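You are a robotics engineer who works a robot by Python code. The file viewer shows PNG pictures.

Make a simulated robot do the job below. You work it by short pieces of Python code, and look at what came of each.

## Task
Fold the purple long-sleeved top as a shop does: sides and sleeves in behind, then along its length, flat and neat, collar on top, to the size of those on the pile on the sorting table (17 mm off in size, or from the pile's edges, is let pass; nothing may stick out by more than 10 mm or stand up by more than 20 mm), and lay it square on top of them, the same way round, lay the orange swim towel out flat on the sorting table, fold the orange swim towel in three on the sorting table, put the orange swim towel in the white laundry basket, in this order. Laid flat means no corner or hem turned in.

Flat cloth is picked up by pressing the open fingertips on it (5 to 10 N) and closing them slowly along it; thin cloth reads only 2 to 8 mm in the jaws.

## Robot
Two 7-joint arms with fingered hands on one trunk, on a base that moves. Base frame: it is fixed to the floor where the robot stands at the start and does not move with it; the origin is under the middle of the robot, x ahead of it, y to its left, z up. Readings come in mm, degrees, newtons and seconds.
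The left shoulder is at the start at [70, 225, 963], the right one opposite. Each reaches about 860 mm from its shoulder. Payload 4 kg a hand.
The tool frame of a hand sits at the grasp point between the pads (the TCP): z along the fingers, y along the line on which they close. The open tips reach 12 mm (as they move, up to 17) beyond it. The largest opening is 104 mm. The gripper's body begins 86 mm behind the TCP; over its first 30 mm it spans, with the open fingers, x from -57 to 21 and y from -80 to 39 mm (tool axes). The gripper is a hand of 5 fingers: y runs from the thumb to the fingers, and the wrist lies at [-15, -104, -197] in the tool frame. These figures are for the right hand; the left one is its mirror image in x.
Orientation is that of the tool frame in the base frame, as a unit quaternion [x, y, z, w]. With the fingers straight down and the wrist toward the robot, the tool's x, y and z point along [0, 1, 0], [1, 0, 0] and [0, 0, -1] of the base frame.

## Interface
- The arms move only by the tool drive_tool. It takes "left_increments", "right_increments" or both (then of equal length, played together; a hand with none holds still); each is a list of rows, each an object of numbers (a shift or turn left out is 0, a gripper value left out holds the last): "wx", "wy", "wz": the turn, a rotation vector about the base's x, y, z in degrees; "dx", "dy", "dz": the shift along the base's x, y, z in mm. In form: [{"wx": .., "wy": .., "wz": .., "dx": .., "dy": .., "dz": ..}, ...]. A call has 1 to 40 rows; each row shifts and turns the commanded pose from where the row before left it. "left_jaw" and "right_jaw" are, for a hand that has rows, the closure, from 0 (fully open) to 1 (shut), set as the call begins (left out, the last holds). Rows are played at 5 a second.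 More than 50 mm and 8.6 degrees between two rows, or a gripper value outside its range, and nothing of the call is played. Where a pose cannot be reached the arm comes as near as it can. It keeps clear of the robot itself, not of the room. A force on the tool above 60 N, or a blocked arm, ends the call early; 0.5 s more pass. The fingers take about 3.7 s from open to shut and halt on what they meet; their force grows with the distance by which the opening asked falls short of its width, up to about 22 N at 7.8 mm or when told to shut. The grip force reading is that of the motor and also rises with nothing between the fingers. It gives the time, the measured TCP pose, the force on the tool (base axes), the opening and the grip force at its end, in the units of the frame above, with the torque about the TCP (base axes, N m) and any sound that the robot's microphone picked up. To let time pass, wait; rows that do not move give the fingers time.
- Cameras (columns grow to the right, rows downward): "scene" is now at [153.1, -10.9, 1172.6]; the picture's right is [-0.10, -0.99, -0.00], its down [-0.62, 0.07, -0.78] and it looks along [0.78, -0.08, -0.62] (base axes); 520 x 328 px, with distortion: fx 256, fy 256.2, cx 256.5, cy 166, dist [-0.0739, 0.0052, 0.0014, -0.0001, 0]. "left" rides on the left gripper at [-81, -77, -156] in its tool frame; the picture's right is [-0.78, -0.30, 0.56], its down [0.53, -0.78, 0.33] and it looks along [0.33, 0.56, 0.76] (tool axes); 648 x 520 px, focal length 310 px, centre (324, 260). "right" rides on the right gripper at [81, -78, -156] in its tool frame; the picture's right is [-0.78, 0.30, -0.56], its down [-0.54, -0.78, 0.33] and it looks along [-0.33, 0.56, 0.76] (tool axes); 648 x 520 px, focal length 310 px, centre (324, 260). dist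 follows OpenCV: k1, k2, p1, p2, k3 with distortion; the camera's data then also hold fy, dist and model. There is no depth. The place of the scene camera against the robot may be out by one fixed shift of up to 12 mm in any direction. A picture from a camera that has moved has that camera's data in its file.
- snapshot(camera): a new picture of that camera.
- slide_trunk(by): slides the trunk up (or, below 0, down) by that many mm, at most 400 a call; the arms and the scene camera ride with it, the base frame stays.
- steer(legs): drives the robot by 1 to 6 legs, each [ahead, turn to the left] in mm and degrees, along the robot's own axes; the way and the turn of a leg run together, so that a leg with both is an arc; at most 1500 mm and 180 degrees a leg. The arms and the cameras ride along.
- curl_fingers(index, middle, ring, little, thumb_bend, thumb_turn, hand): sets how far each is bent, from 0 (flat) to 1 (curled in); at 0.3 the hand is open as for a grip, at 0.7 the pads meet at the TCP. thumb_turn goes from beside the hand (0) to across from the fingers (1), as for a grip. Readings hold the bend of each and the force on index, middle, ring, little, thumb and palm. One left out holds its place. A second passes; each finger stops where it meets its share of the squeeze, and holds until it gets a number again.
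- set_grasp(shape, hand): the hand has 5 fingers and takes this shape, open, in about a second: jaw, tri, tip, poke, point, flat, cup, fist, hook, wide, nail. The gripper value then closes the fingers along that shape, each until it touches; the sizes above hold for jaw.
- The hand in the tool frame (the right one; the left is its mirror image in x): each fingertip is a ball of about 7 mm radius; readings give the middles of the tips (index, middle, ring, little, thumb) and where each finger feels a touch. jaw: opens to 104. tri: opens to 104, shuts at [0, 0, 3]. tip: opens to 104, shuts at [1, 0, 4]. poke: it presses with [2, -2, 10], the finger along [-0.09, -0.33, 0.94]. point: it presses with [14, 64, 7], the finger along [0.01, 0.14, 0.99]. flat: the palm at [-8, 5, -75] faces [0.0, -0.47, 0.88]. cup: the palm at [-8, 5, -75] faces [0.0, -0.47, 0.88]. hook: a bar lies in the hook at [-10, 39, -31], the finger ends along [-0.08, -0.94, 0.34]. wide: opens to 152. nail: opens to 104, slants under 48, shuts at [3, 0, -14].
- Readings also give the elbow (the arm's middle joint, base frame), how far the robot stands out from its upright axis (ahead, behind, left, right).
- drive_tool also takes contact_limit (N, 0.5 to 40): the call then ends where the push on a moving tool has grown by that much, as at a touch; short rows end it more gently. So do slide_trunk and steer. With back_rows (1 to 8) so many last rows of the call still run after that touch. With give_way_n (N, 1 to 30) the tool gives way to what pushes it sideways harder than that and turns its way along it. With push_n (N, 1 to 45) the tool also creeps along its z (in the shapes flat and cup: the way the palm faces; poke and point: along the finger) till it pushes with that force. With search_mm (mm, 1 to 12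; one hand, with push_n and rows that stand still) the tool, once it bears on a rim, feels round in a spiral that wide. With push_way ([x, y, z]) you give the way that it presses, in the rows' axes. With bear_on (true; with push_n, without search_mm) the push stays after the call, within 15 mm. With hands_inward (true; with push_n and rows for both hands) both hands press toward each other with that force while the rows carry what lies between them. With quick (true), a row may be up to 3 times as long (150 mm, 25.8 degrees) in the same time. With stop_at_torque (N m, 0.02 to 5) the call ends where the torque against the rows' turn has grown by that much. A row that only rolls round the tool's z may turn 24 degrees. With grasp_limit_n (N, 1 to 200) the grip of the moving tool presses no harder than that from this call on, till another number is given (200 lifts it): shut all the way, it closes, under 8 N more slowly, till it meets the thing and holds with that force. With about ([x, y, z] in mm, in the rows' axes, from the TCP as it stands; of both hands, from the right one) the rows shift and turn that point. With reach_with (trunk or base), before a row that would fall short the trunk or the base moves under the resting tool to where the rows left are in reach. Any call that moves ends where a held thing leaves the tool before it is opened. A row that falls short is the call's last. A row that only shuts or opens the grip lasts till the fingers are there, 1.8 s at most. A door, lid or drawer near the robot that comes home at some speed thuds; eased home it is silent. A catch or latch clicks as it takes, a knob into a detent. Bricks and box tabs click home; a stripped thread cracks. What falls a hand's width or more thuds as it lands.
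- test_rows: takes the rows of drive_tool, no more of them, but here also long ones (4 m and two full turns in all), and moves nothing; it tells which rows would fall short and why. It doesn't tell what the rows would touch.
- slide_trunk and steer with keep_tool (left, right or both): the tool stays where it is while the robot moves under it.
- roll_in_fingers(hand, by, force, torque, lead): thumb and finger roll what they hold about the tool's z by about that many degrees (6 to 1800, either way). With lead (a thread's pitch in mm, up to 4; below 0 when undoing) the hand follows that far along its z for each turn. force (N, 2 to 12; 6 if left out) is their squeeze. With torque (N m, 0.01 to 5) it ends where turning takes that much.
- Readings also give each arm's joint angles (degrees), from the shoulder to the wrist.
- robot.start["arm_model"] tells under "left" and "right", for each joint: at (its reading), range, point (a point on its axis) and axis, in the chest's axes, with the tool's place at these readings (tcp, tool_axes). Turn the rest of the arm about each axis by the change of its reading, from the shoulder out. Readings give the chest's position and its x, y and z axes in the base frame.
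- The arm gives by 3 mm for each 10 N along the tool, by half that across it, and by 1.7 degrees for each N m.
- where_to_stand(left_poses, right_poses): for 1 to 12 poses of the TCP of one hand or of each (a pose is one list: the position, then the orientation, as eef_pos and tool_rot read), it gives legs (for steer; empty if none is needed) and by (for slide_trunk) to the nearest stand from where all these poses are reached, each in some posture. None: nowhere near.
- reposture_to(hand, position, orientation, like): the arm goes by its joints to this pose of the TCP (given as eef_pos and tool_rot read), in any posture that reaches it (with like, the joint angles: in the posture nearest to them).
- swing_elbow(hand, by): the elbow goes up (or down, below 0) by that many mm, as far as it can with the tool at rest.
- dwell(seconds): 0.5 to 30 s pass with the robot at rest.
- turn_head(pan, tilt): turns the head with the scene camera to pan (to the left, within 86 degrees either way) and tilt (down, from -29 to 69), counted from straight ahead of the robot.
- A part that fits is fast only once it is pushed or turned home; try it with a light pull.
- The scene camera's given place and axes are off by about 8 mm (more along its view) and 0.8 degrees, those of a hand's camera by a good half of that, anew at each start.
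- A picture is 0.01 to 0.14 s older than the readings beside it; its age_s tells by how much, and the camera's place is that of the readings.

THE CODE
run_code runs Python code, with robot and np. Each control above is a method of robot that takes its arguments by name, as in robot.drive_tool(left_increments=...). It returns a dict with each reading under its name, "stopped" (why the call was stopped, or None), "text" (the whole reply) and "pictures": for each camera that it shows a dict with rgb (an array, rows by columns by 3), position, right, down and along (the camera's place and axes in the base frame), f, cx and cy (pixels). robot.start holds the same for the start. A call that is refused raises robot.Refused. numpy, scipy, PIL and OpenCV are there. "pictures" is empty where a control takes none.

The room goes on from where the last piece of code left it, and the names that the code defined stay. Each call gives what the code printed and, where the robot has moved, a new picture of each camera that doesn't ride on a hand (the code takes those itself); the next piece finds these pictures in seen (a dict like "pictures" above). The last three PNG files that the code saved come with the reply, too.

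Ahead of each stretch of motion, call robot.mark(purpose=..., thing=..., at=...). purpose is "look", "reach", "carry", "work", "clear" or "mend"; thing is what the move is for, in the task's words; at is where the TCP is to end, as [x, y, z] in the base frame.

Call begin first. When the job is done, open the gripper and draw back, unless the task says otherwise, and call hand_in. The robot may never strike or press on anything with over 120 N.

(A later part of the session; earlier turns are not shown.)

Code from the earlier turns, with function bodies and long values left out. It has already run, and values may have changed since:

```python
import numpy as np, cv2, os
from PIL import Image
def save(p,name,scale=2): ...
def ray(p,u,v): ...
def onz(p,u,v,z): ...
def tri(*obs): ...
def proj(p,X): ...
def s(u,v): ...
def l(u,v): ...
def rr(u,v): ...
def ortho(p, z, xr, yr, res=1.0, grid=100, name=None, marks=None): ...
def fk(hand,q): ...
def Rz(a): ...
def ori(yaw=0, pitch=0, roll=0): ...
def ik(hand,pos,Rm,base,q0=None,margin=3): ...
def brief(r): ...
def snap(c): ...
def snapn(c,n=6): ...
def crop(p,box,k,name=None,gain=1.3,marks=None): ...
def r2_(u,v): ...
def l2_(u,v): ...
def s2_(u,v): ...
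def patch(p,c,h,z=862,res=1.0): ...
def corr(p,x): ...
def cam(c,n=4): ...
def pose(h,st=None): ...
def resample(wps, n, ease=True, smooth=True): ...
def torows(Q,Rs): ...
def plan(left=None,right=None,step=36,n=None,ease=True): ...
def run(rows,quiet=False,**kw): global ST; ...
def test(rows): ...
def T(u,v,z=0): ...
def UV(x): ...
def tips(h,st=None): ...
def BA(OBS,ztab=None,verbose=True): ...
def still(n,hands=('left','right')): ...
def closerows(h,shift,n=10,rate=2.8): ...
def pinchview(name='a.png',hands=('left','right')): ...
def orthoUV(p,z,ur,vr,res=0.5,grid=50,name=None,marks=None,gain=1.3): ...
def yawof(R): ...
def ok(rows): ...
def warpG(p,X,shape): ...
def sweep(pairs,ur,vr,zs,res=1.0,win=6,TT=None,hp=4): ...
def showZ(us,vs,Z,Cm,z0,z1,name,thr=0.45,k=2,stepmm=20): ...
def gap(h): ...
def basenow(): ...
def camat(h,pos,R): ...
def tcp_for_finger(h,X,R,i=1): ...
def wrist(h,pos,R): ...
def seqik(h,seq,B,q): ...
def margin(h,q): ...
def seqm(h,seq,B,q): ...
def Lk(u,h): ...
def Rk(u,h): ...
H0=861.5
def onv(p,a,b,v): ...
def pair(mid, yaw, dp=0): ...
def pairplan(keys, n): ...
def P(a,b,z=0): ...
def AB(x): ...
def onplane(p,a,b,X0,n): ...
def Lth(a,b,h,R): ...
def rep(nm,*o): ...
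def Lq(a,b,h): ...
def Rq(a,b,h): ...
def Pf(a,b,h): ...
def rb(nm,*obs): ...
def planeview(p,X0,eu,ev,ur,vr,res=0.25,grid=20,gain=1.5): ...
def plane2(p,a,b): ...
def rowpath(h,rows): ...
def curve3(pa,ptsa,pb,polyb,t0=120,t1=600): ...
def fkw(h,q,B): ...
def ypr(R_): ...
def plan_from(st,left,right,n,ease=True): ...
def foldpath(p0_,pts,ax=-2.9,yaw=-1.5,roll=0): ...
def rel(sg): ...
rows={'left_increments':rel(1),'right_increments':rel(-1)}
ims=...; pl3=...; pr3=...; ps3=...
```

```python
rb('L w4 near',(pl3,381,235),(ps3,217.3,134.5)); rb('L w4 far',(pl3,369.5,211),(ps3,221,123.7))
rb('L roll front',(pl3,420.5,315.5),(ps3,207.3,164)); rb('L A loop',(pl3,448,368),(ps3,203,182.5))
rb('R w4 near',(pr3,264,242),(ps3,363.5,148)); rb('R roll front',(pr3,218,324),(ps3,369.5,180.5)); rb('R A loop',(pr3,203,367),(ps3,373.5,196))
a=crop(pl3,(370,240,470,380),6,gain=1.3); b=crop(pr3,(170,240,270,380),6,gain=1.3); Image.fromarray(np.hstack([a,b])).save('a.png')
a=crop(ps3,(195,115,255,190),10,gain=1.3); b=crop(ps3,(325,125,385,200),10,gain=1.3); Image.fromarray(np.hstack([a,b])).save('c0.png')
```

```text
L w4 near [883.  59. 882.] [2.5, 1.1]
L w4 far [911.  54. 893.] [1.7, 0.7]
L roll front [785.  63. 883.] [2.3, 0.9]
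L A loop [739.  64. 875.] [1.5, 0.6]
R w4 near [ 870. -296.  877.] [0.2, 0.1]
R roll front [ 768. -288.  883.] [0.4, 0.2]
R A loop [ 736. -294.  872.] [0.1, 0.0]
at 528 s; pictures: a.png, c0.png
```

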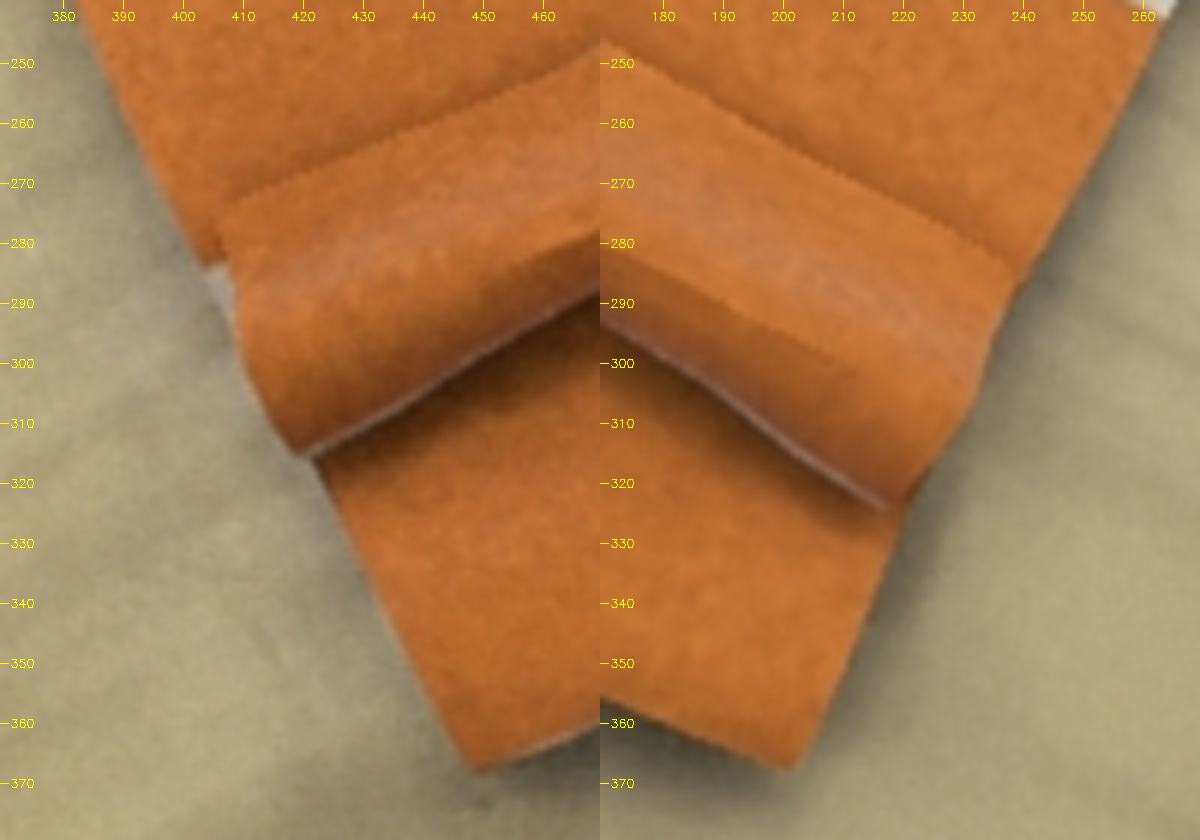

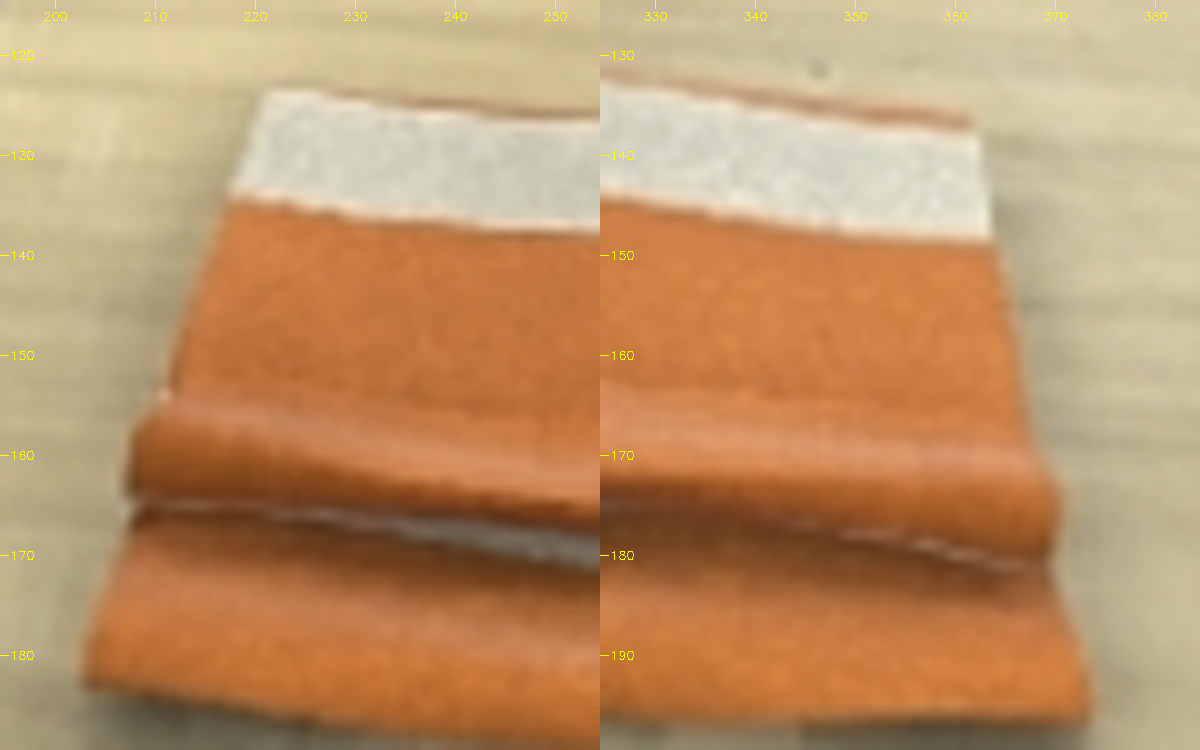

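```python
pl3=cam('left',10); pr3=cam('right',10)
TT=lambda u,v,z=0: np.array([v,-u,z],float)
us,vs,Z,Cm=sweep([(pl3,pr3)],(40,200),(710,950),list(np.arange(H0-2,H0+48,1.0)),res=1.0,win=4,TT=TT)
showZ(us,vs,Z,Cm,H0,H0+45,'o.png',thr=0.3,k=4,stepmm=10)
```

```text
at 528 s; pictures: o.png
```

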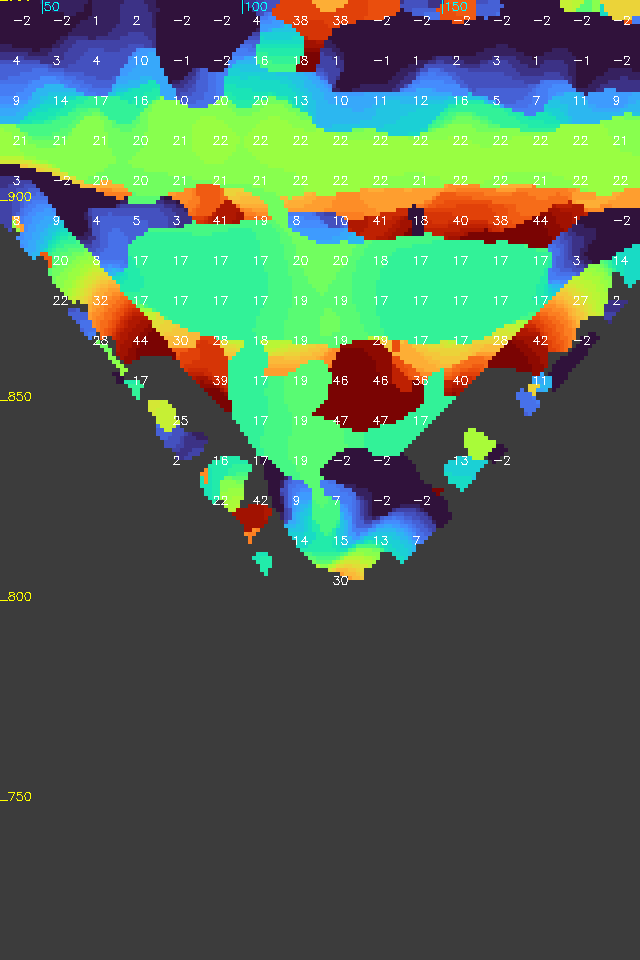

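```python
robot.mark(purpose='mend',thing='orange swim towel',at=[782,-15,900])
ST=robot.steer(legs=[[-133,0]]); ST=robot.slide_trunk(by=85); brief(ST)
RB=ori(-2,-8,0)
ft=np.array([0,54,4.])
def tb(x,y,h_): # TCP for the fingertips' underside at h_ over the table
    return np.array([x,y,H0+h_+7])-RB@ft
rows=plan(left=[(tb(830,-8,70),RB),(tb(838,-8,24),RB)],right=[(tb(822,-228,70),RB),(tb(830,-228,24),RB)],n=11)
print(ok(rows), ok(plan(left=[(tb(838,-8,24),RB),(tb(740,-5,28),RB)],right=[(tb(830,-228,24),RB),(tb(732,-225,28),RB)],n=15)))
```

```text
t 531.6 stop None base [157.7, -95.2, -0.1] chest [160.9, -92.5, 1201.3]
  left [ 640.6   90.8 1076.5] [0.715, 0.698, 0.026, 0.029] F [-0.9 -1.5 -0.6] w 42.0 gf 0.0 ff [0.0, 0.1, 0.1, 0.0, 0.0, 0.0] q [74, 53, -58, 132, 56, -96, 66]
  right [ 628.8 -318.4 1075.7] [0.718, 0.694, 0.021, 0.036] F [0.7 0.3 1.8] w 43.0 gf 0.1 ff [0.0, 0.0, 0.0, 0.0, 0.0, 0.1] q [58, 53, -38, 134, 52, -104, 58]
True True
at 532 s; pictures: scene
```

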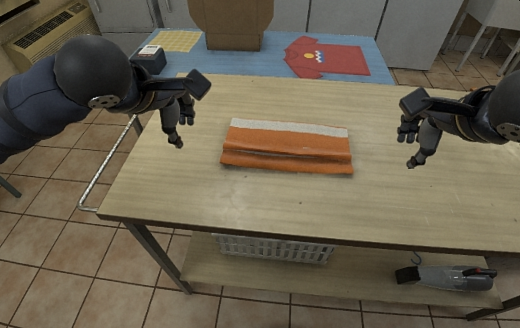

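```python
rows=plan(left=[(tb(830,-4,70),RB),(tb(838,-4,24),RB)],right=[(tb(822,-228,70),RB),(tb(830,-228,24),RB)],n=11)
run(rows,left_jaw=0.1,right_jaw=0.1)
print(np.round(tips('left')-[0,0,H0+7],1),np.round(tips('right')-[0,0,H0+7],1))
pl3=cam('left',3); pr3=cam('right',3)
ims=[crop(pl3,(220,160,480,440),3,gain=1.4),crop(pr3,(168,160,428,440),3,gain=1.4)]; Image.fromarray(np.hstack(ims)).save('a.png')
```

```text
t 534.4 stop None base [157.7, -95.2, -0.1] chest [160.5, -92.5, 1201.5]
  left [784.4  -2.5 904.7] [0.718, 0.692, -0.048, -0.049] F [-0.4 -0.6  0.7] w 96.2 gf 0.1 ff [0.0, 0.1, 0.0, 0.0, 0.0, 0.1] q [67, 26, -70, 85, 45, -79, 54]
  right [ 776.7 -226.3  904.7] [0.716, 0.694, -0.05, -0.05] F [0.4 1.5 1.4] w 93.6 gf 0.1 ff [0.1, 0.0, 0.1, 0.1, 0.1, 0.1] q [57, 27, -56, 89, 38, -86, 49]
[[836.5 -11.4  24.7]
 [837.6   7.   24.7]
 [838.8  23.1  28.8]
 [840.6  39.1  45.8]
 [729.   -0.7  41. ]] [[ 829.8 -221.6   24.8]
 [ 828.  -238.5   24.9]
 [ 828.6 -255.6   27.5]
 [ 831.6 -270.9   45.9]
 [ 722.5 -224.    40.6]]
at 534 s; pictures: scene, a.png
```

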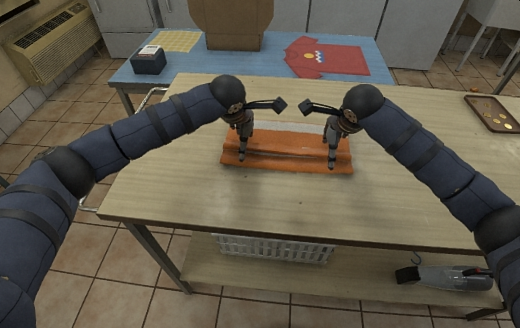

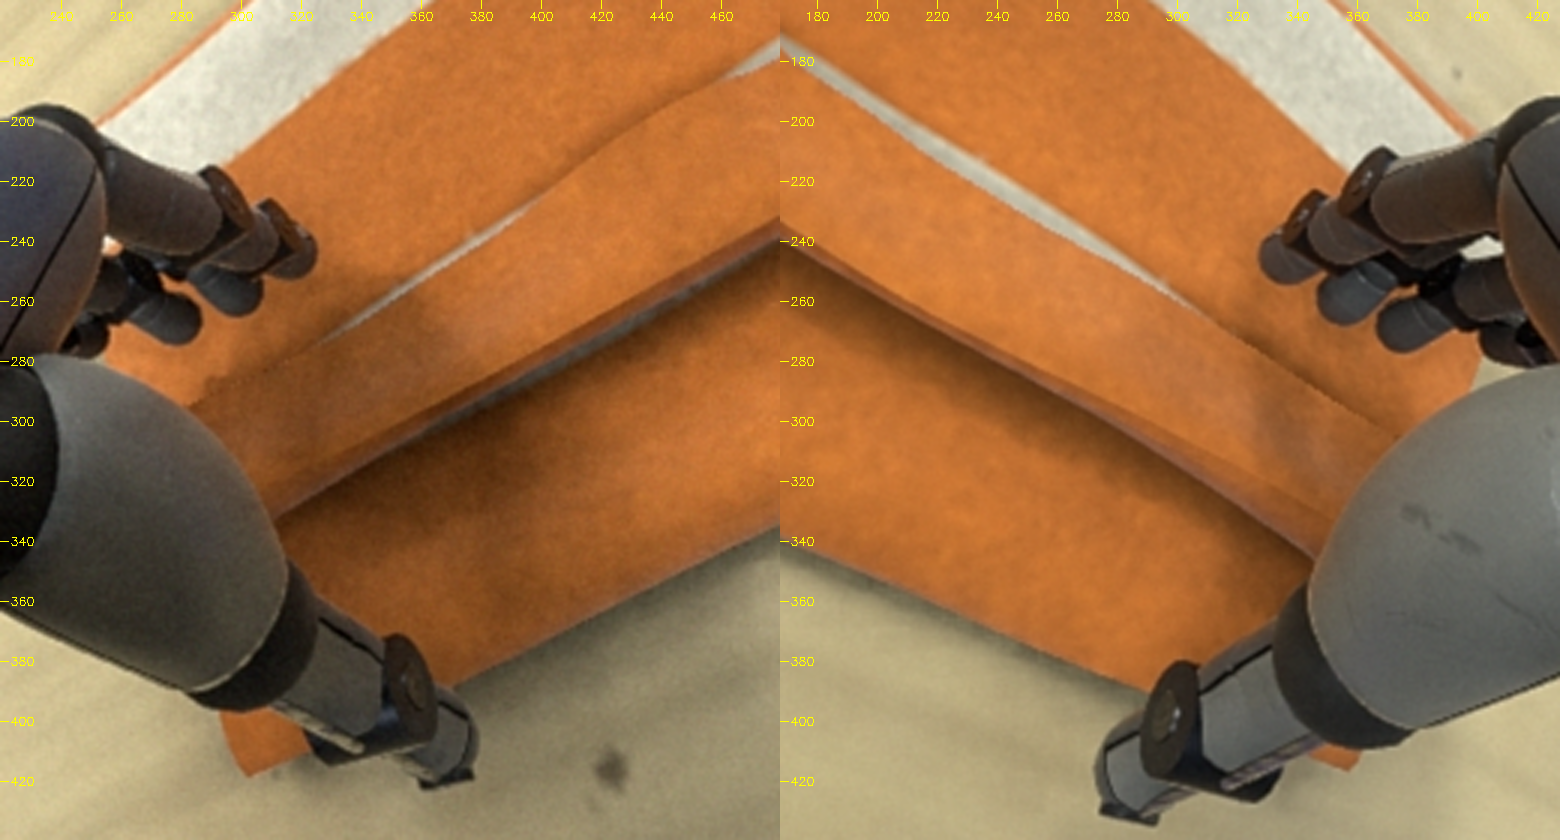

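```python
rows=plan(left=[(tb(828,-4,19.5),RB),(tb(805,-3,19.5),RB),(tb(783,-2,22),RB)],right=[(tb(820,-228,19.5),RB),(tb(797,-227,19.5),RB),(tb(773,-226,22),RB)],n=7)
robot.mark(purpose='mend',thing='orange swim towel',at=[729,0,903])
run(rows,quiet=True)
pl3=cam('left',3); pr3=cam('right',3); ps3=cam('scene',3)
ims=[crop(pl3,(220,100,520,400),3,gain=1.4),crop(pr3,(128,100,428,400),3,gain=1.4)]; Image.fromarray(np.hstack(ims)).save('a.png'); crop(ps3,(200,100,380,190),6,'c0.png');
```

```text
at 536 s; pictures: scene, a.png, c0.png
```

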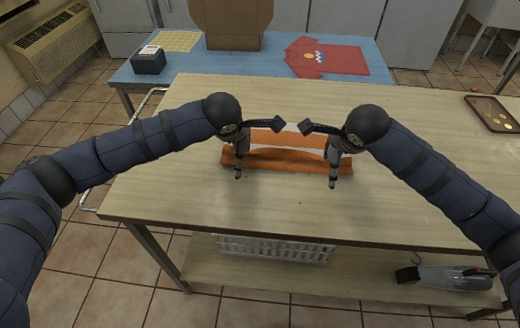

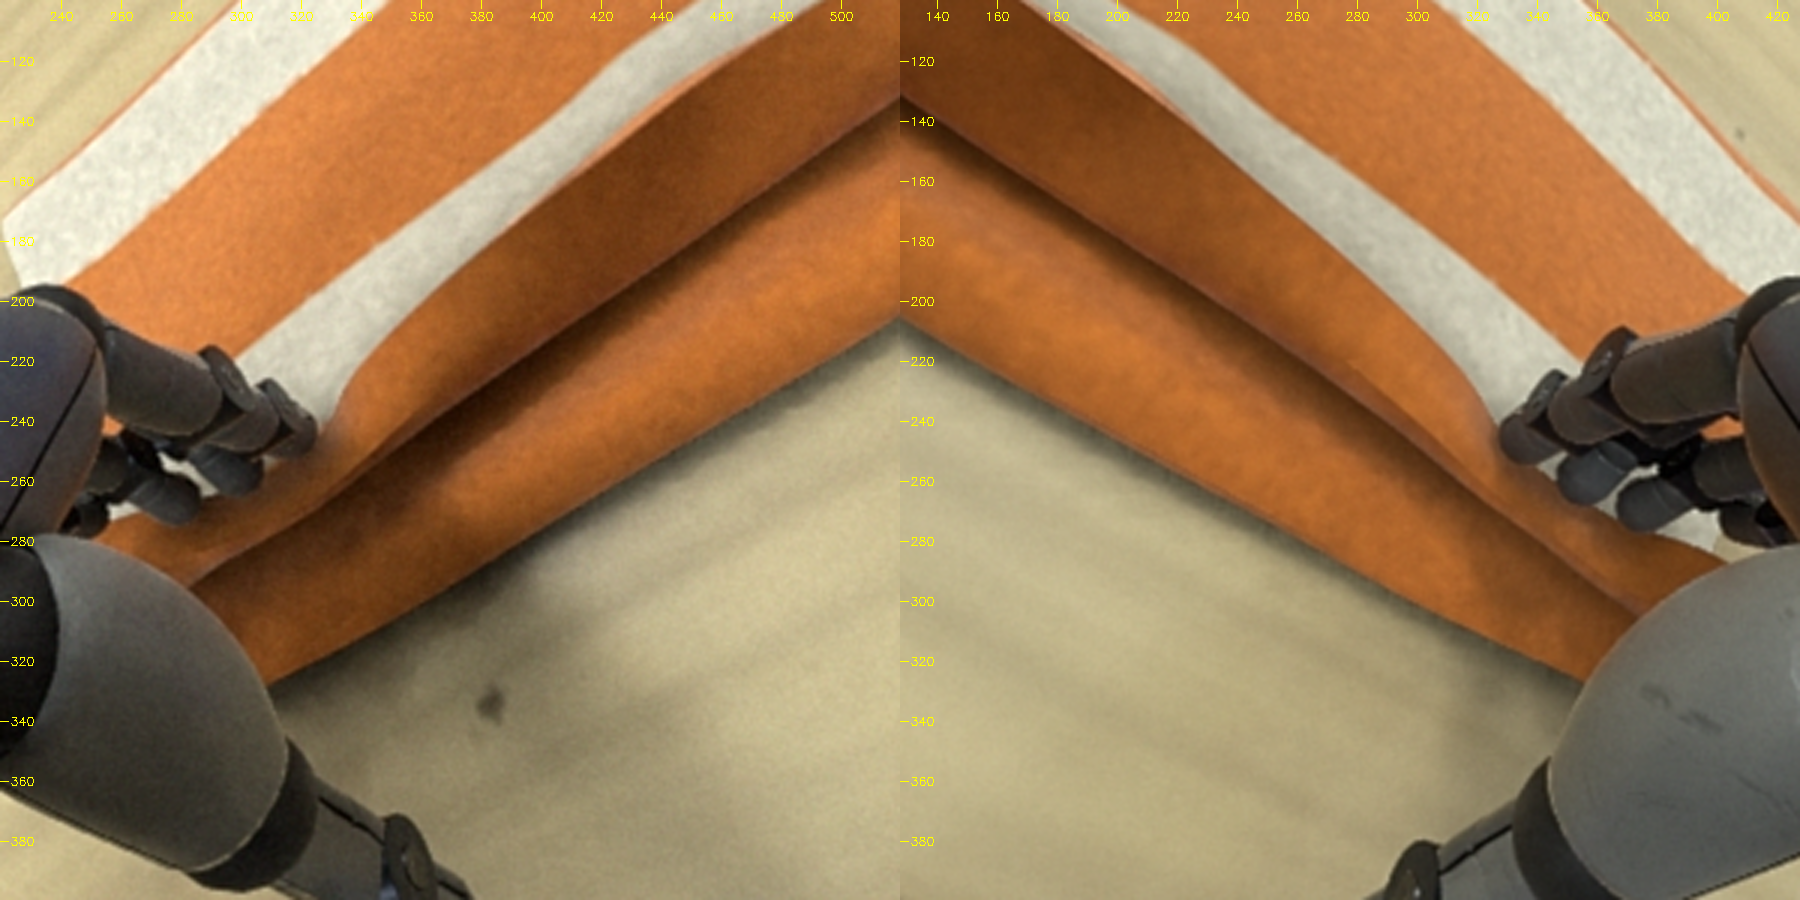

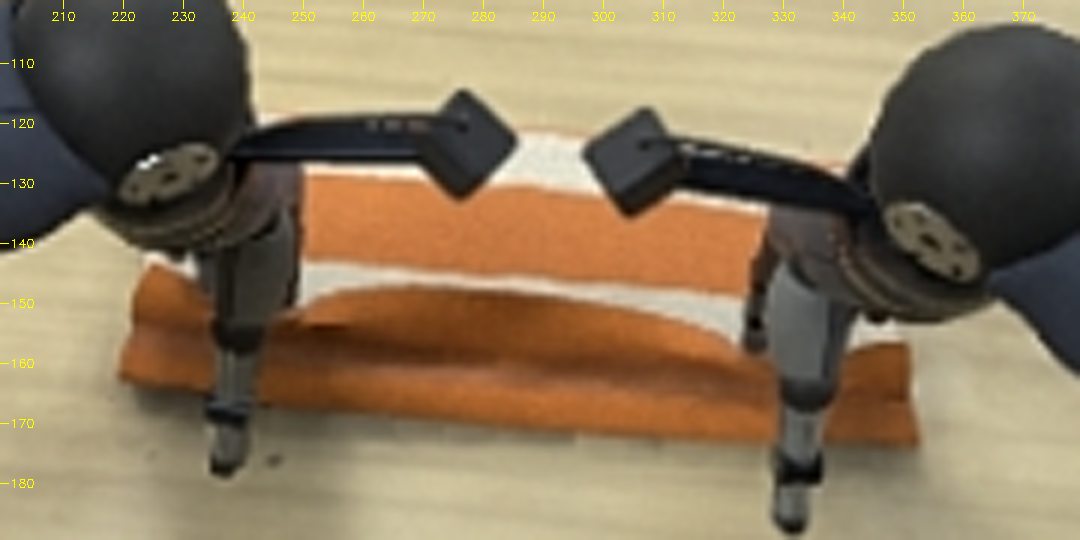

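```python
rows=plan(left=[(tb(778,-2,36),RB),(tb(760,-1,38),RB),(tb(735,0,33),RB)],right=[(tb(768,-226,36),RB),(tb(750,-225,38),RB),(tb(725,-224,33),RB)],n=8)
run(rows,quiet=True)
pl3=cam('left',3); pr3=cam('right',3); ps3=cam('scene',3)
ims=[crop(pl3,(180,40,480,340),3,gain=1.4),crop(pr3,(168,40,468,340),3,gain=1.4)]; Image.fromarray(np.hstack(ims)).save('a.png'); crop(ps3,(200,100,380,190),6,'c0.png');
```

```text
at 539 s; pictures: scene, a.png, c0.png
```

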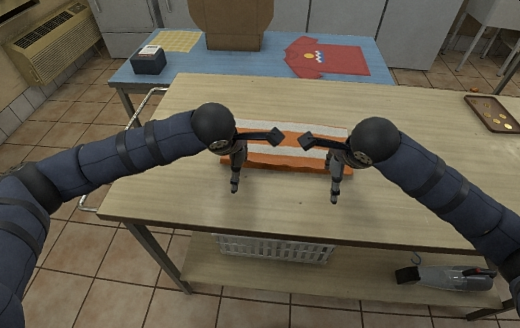

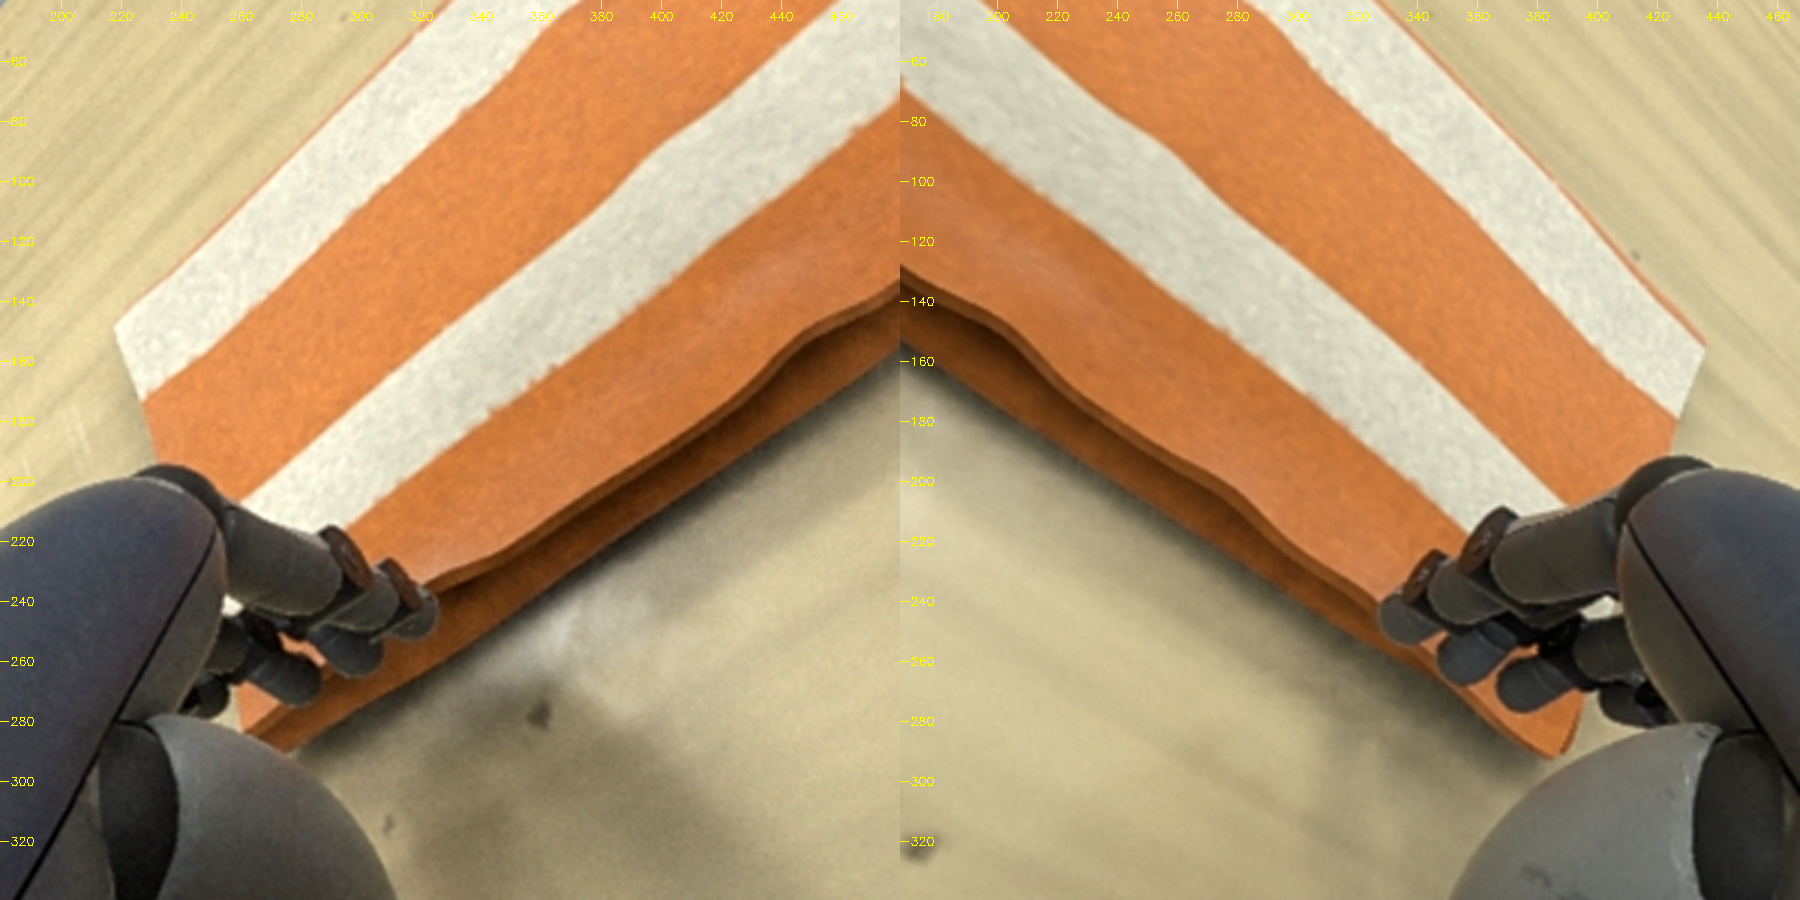

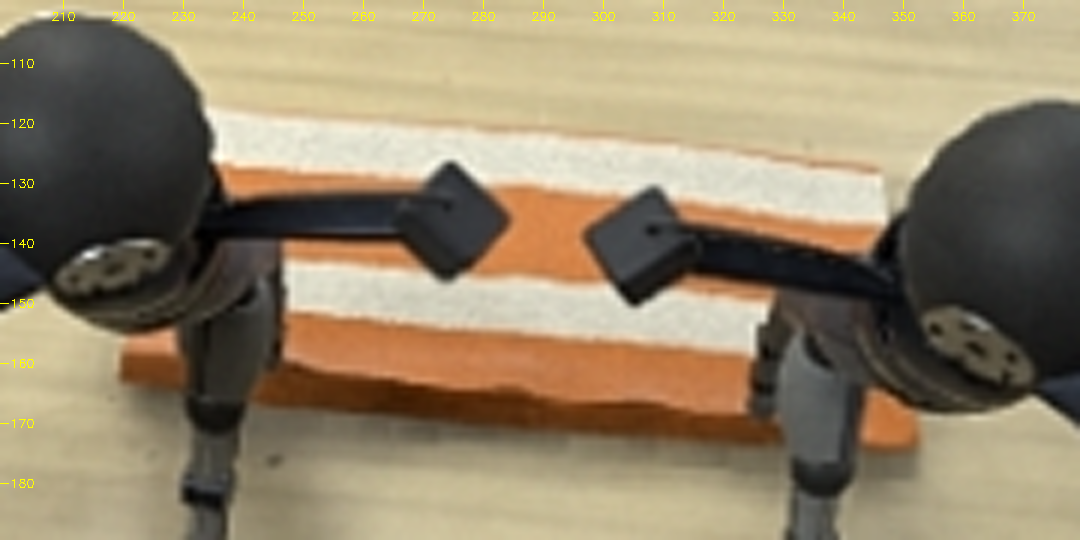

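```python
RLp=ori(-1.5,0,0); RRp=ori(-1.5,0,0)
robot.mark(purpose='clear',thing='orange swim towel',at=[760,15,1000])
rows=plan(left=[((690,5,960),ori(-2,-4,0)),((760,15,1005),RLp)],right=[((682,-230,960),ori(-2,-4,0)),((755,-245,1005),RRp)],n=6)
if ok(rows): run(rows,left_jaw=0.6,right_jaw=0.6)
ST=robot.dwell(seconds=2.0)
pl3=cam('left',6); pr3=cam('right',6); ps3=cam('scene',3)
a=ortho(pl3,H0+18,(690,960),(-115,100),res=0.4,grid=25,name='o.png'); b=ortho(pr3,H0+18,(690,960),(-330,-115),res=0.4,grid=25,name='o2.png')
Image.fromarray(np.hstack([np.array(Image.open('o.png')),np.array(Image.open('o2.png'))])).save('o.png'); os.remove('o2.png'); crop(ps3,(200,100,380,190),6,'c0.png');
```

```text
t 541.1 stop None base [157.7, -95.2, -0.1] chest [160.7, -92.5, 1200.6]
  left [ 760.5   14.9 1005. ] [0.715, 0.699, 0.0, 0.002] F [-0.3 -0.5  1.6] w 41.8 gf 0.0 ff [0.0, 0.0, 0.1, 0.0, 0.0, 0.0] q [72, 32, -66, 102, 45, -87, 59]
  right [ 754.9 -245.3 1004.7] [0.715, 0.699, -0.001, 0.001] F [1.  1.5 1.5] w 42.4 gf 0.0 ff [0.0, 0.0, 0.0, 0.1, 0.1, 0.0] q [61, 33, -51, 104, 39, -94, 51]
at 543 s; pictures: scene, o.png, c0.png
```

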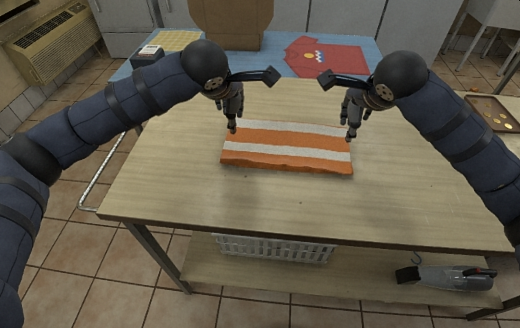

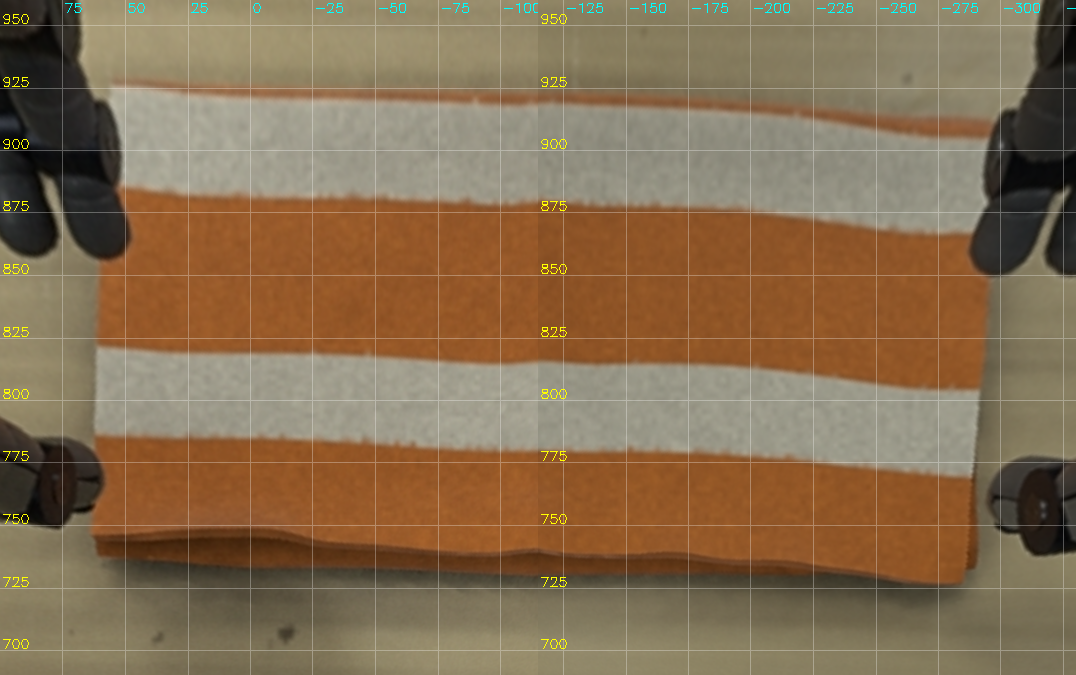

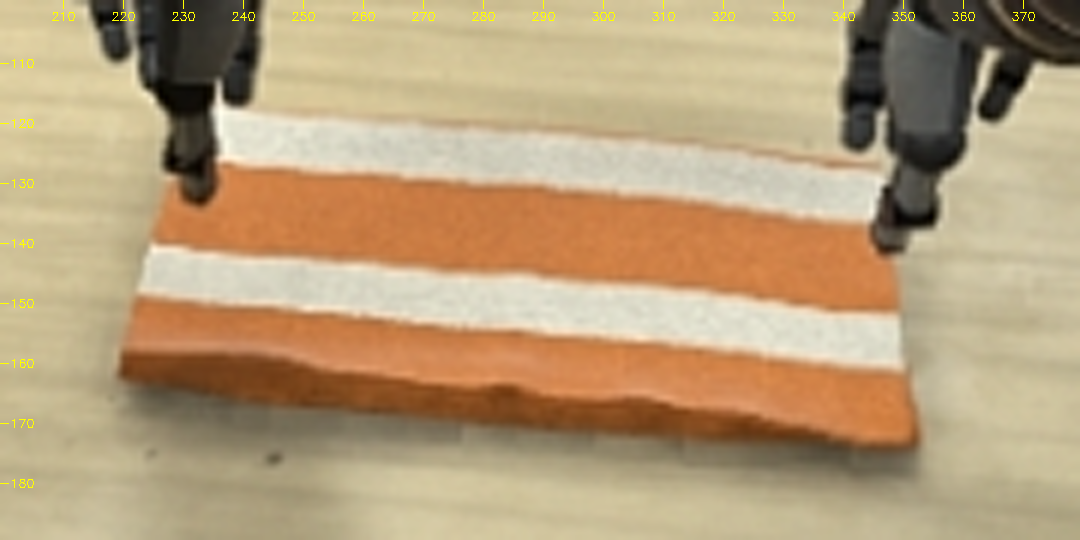

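```python
robot.mark(purpose='reach',thing='orange swim towel',at=[818,8,882])
rows=plan(left=[((815,8,915),RLp),((818,8,882),RLp)],right=[((808,-238,915),RRp),((811,-238,882),RRp)],n=7)
if ok(rows):
    run(rows)
    robot.mark(purpose='carry',thing='orange swim towel',at=[768,11,882])
    run(plan(left=[((768,11,882),RLp)],right=[((762,-235,882),RRp)],n=5))
    pl3=cam('left',3); pr3=cam('right',3); ps3=cam('scene',3)
    a=ortho(pl3,H0+18,(640,910),(-115,100),res=0.4,grid=25,name='o.png'); b=ortho(pr3,H0+18,(640,910),(-330,-115),res=0.4,grid=25,name='o2.png')
    Image.fromarray(np.hstack([np.array(Image.open('o.png')),np.array(Image.open('o2.png'))])).save('o.png'); os.remove('o2.png'); crop(ps3,(200,100,380,200),6,'c0.png');
```

```text
t 545.1 stop None base [157.7, -95.2, -0.1] chest [160.3, -92.6, 1201.1]
  left [818.2   8.3 882.4] [0.716, 0.698, 0.002, -0.001] F [ 0.2 -2.5  3.7] w 41.2 gf 0.0 ff [0.0, 0.0, 0.0, 0.1, 0.0, 0.0] q [64, 26, -72, 82, 36, -70, 55]
  right [ 811.  -237.7  883.2] [0.715, 0.699, 0.004, -0.001] F [1.2 1.4 3.9] w 41.2 gf 0.1 ff [0.0, 0.1, 0.0, 0.0, 0.0, 0.0] q [54, 28, -57, 86, 30, -74, 48]
t 546.6 stop None base [157.7, -95.2, -0.1] chest [160.5, -92.7, 1200.8]
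  left [768.2  11.4 882.1] [0.716, 0.698, 0.001, 0.004] F [ 2.7 -2.5  1.2] w 41.6 gf 0.1 ff [0.0, 0.0, 0.0, 0.0, 0.0, 0.1] q [62, 31, -73, 95, 34, -74, 62]
  right [ 762.5 -235.4  881.7] [0.716, 0.698, -0.001, 0.001] F [3.  1.3 2.7] w 43.0 gf 0.1 ff [0.0, 0.1, 0.1, 0.1, 0.1, 0.0] q [50, 32, -57, 98, 28, -80, 53]
at 547 s; pictures: scene, o.png, c0.png
```

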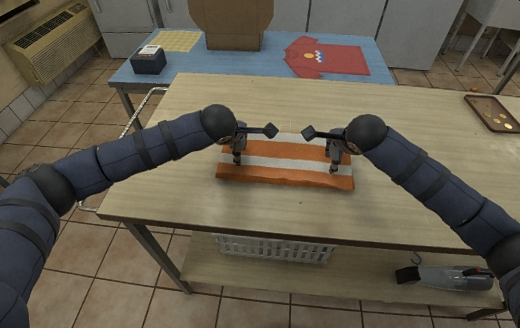

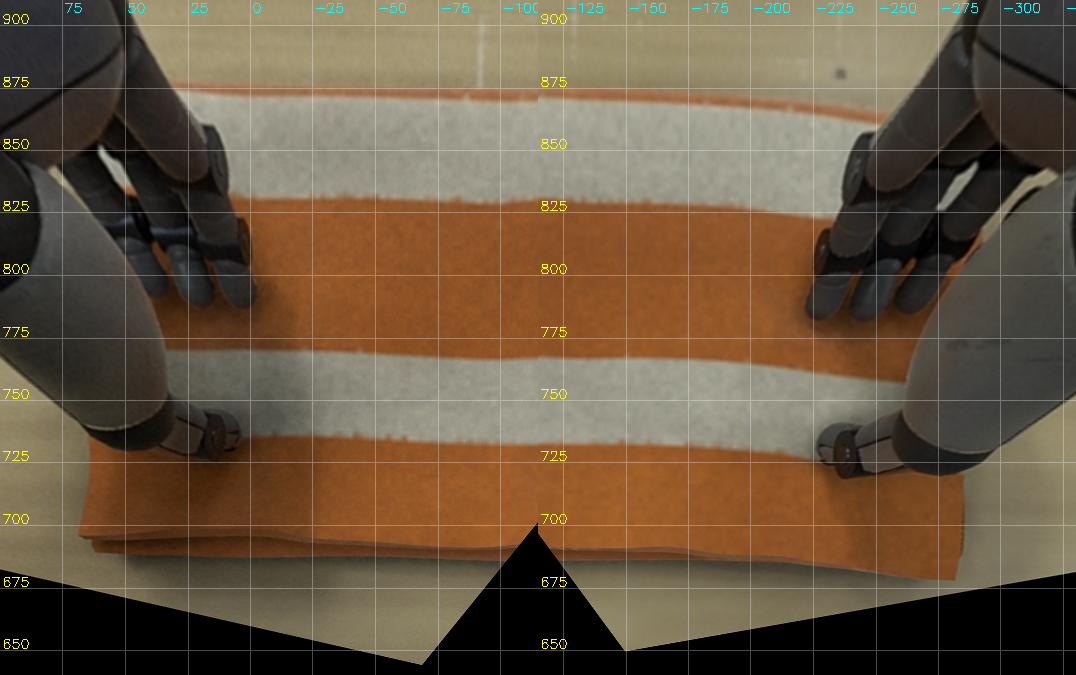

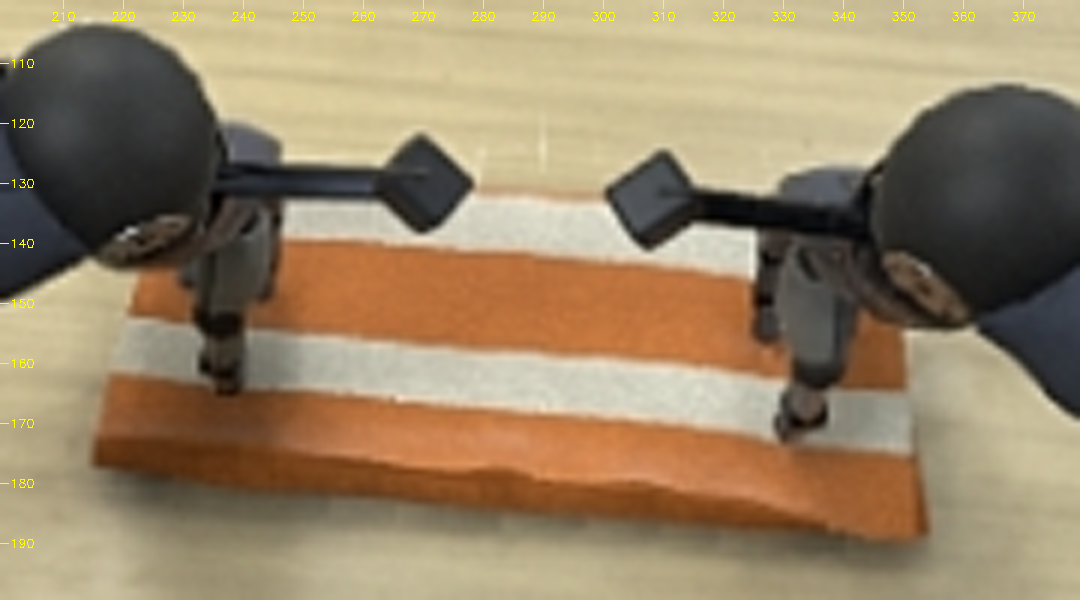

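```python
robot.mark(purpose='carry',thing='orange swim towel',at=[597,18,882])
rows=plan(left=[((597,18,882),RLp)],right=[((593,-228,882),RRp)],n=12)
if ok(rows):
    run(rows)
    pl3=cam('left',3); pr3=cam('right',3); ps3=cam('scene',3)
    a=ortho(pl3,H0+18,(480,750),(-110,105),res=0.4,grid=25,name='o.png'); b=ortho(pr3,H0+18,(480,750),(-325,-110),res=0.4,grid=25,name='o2.png')
    Image.fromarray(np.hstack([np.array(Image.open('o.png')),np.array(Image.open('o2.png'))])).save('o.png'); os.remove('o2.png'); crop(ps3,(180,170,400,290),5,'c0.png');
```

```text
t 549.5 stop None base [157.7, -95.2, -0.1] chest [160.5, -92.5, 1200.9]
  left [596.8  18.1 882. ] [0.715, 0.699, -0.001, -0.002] F [ 2.4 -1.7  2.5] w 42.6 gf 0.1 ff [0.0, 0.0, 0.1, 0.0, 0.0, 0.1] q [53, 42, -77, 130, 25, -91, 79]
  right [ 592.8 -227.8  882.1] [0.718, 0.696, 0.0, 0.001] F [2.5 3.1 3.6] w 41.2 gf 0.0 ff [0.1, 0.0, 0.0, 0.0, 0.0, 0.0] q [38, 42, -60, 132, 20, -95, 70]
at 550 s; pictures: scene, o.png, c0.png
```

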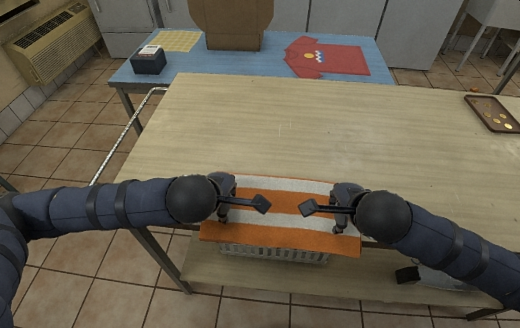

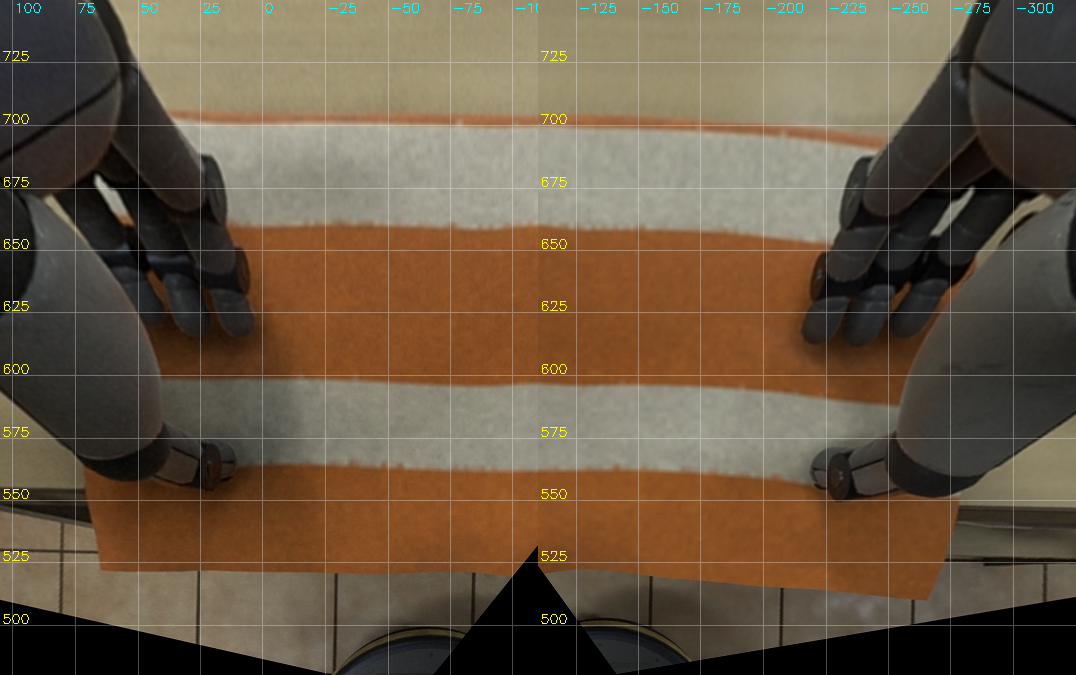

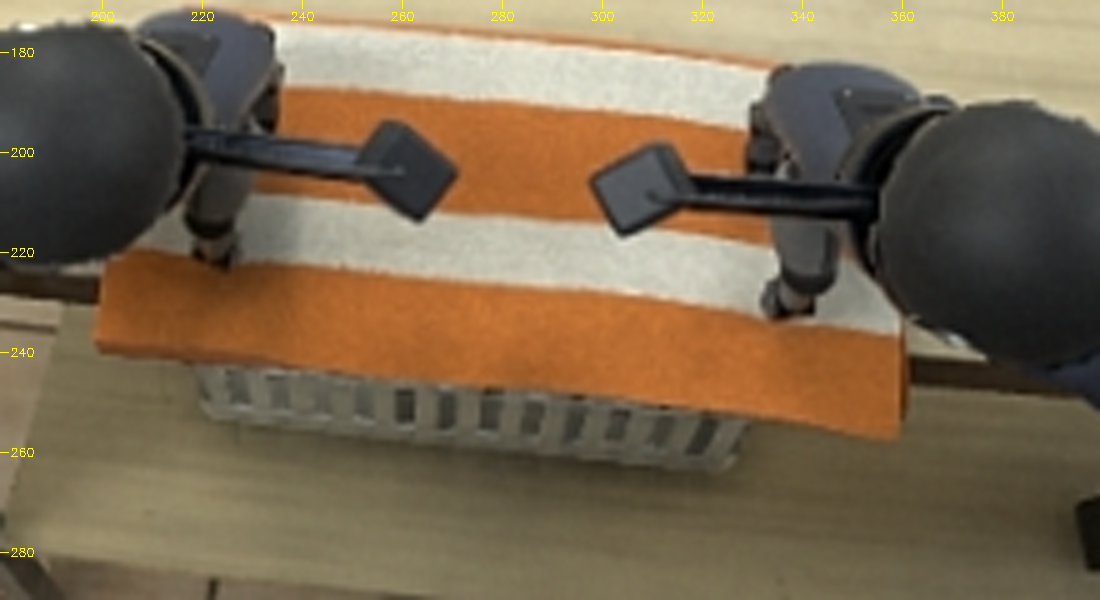

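```python
run(plan(left=[((583,18,882.5),RLp)],right=[((582,-228,882.5),RRp)],n=3),quiet=True)
B=basenow(); qL=np.array(ST['left_joint angles']); qR=np.array(ST['right_joint angles'])
yc=-104
for yw,pi_ in ((15,70),(25,70),(25,80),(35,70)):
    RLb=ori(-yw,pi_,0); RRb=ori(yw,pi_,0)
    Lw=[((575,22,925),ori(-3,8,0)),((500,35,915),ori(-yw*.6,45,0)),((478,yc+122+20,868),RLb),((540,yc+122,862),RLb)]
    Rw=[((572,-232,925),ori(3,8,0)),((497,-243,915),ori(yw*.6,45,0)),((474,yc-122-20,868),RRb),((536,yc-122,862),RRb)]
    print(yw,pi_,np.round(wrist('left',*Lw[2])),np.round(wrist('left',*Lw[3])),seqm('left',[(i,p_,R_) for i,(p_,R_) in enumerate(Lw)],B,qL)[2:],robot.test_rows(**plan(left=Lw,right=Rw,n=22))['text'].split('\n')[0][:200])
```

```text
15 70 [269. 110. 838.] [331.  90. 832.] [(2, 0, 26, 117, 120), (3, 0, 31, 113, 120)] left hand would fall short: row 5, 6, 7, 8, 9, 10, 11, 12, 13 (row 5: joint 4 at its end (1 is at the shoulder); short by 5.0 mm and 2.0 degrees; another posture of the arm reaches the last pose; with
25 70 [284. 145. 838.] [346. 125. 832.] [(2, 0, 27, 117, 131), (3, 0, 31, 112, 132)] left hand would fall short: row 5, 6, 7, 8, 9, 10, 11, 12, 13, 14 (row 5: joint 4 at its end (1 is at the shoulder); short by 5.0 mm and 3.0 degrees; another posture of the arm reaches the last pose; 
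25 80 [292. 141. 800.] [354. 121. 794.] [(2, 0, 35, 108, 137), (3, 0, 32, 103, 139)] left hand would fall short: row 5, 6, 7, 8, 9, 10, 11, 12, 13 (row 5: joint 4 at its end (1 is at the shoulder); short by 9.0 mm and 4.0 degrees; another posture of the arm reaches the last pose; with
35 70 [306. 177. 838.] [368. 157. 832.] [(2, 0, 27, 115, 145), (3, 0, 25, 111, 147)] left hand would fall short: row 5, 6, 7, 8, 9, 10, 11, 12, 13, 14 (row 5: joint 4 at its end (1 is at the shoulder); short by 6.0 mm and 3.0 degrees; another posture of the arm reaches the last pose;
at 551 s; pictures: scene
```

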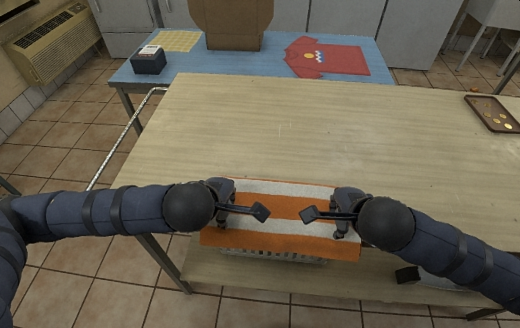

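```python
robot.mark(purpose='reach',thing='orange swim towel',at=[480,20,868])
ST=robot.slide_trunk(by=90); brief(ST)
B=basenow(); qL=np.array(ST['left_joint angles']); qR=np.array(ST['right_joint angles'])
for yw,pi_ in ((0,70),(8,70),(8,78),(15,70)):
    RLb=ori(-yw-1,pi_,0); RRb=ori(yw-1,pi_,0)
    Lw=[((510,22,940),ori(-yw*.6,35,0)),((472,yc+116+8,872),RLb),((540,yc+116,862),RLb)]
    Rw=[((507,-230,940),ori(yw*.6,35,0)),((468,yc-116-8,872),RRb),((536,yc-116,862),RRb)]
    print(yw,pi_,np.round(wrist('left',*Lw[1])),seqm('left',[(i,p_,R_) for i,(p_,R_) in enumerate(Lw)],B,qL),robot.test_rows(**plan(left=Lw,right=Rw,n=18))['text'].split('\n')[0][:200])
ps3=cam('scene',3); crop(ps3,(180,190,400,310),5,'c0.png');
```

```text
t 552.5 stop None base [157.7, -95.2, -0.1] chest [161.0, -92.5, 1291.4]
  left [583.4  17.9 970.8] [0.718, 0.696, -0.001, -0.003] F [ 0.7 -2.5  2. ] w 41.4 gf 0.1 ff [0.0, 0.0, 0.0, 0.0, 0.0, 0.0] q [52, 43, -78, 133, 24, -92, 80]
  right [ 582.1 -228.4  970.9] [0.716, 0.698, -0.001, 0.0] F [2.1 1.2 1.2] w 41.8 gf 0.1 ff [0.0, 0.1, 0.1, 0.0, 0.0, 0.1] q [37, 43, -61, 134, 19, -96, 71]
0 70 [252.  39. 842.] [(0, 0, 8, 135, 96), (1, 0, 3, 95, 116), (2, 0, 9, 90, 121)] every row is in reach
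8 70 [256.  69. 842.] [(0, 0, 7, 136, 96), (1, 0, 6, 96, 120), (2, 0, 12, 91, 125)] every row is in reach
8 78 [263.  68. 811.] [(0, 0, 7, 136, 96), (1, 0, 3, 88, 123), (2, 0, 9, 83, 129)] every row is in reach
15 70 [264.  95. 842.] [(0, 0, 7, 137, 96), (1, 0, 12, 97, 124), (2, 0, 18, 92, 130)] every row is in reach
at 552 s; pictures: scene, c0.png
```

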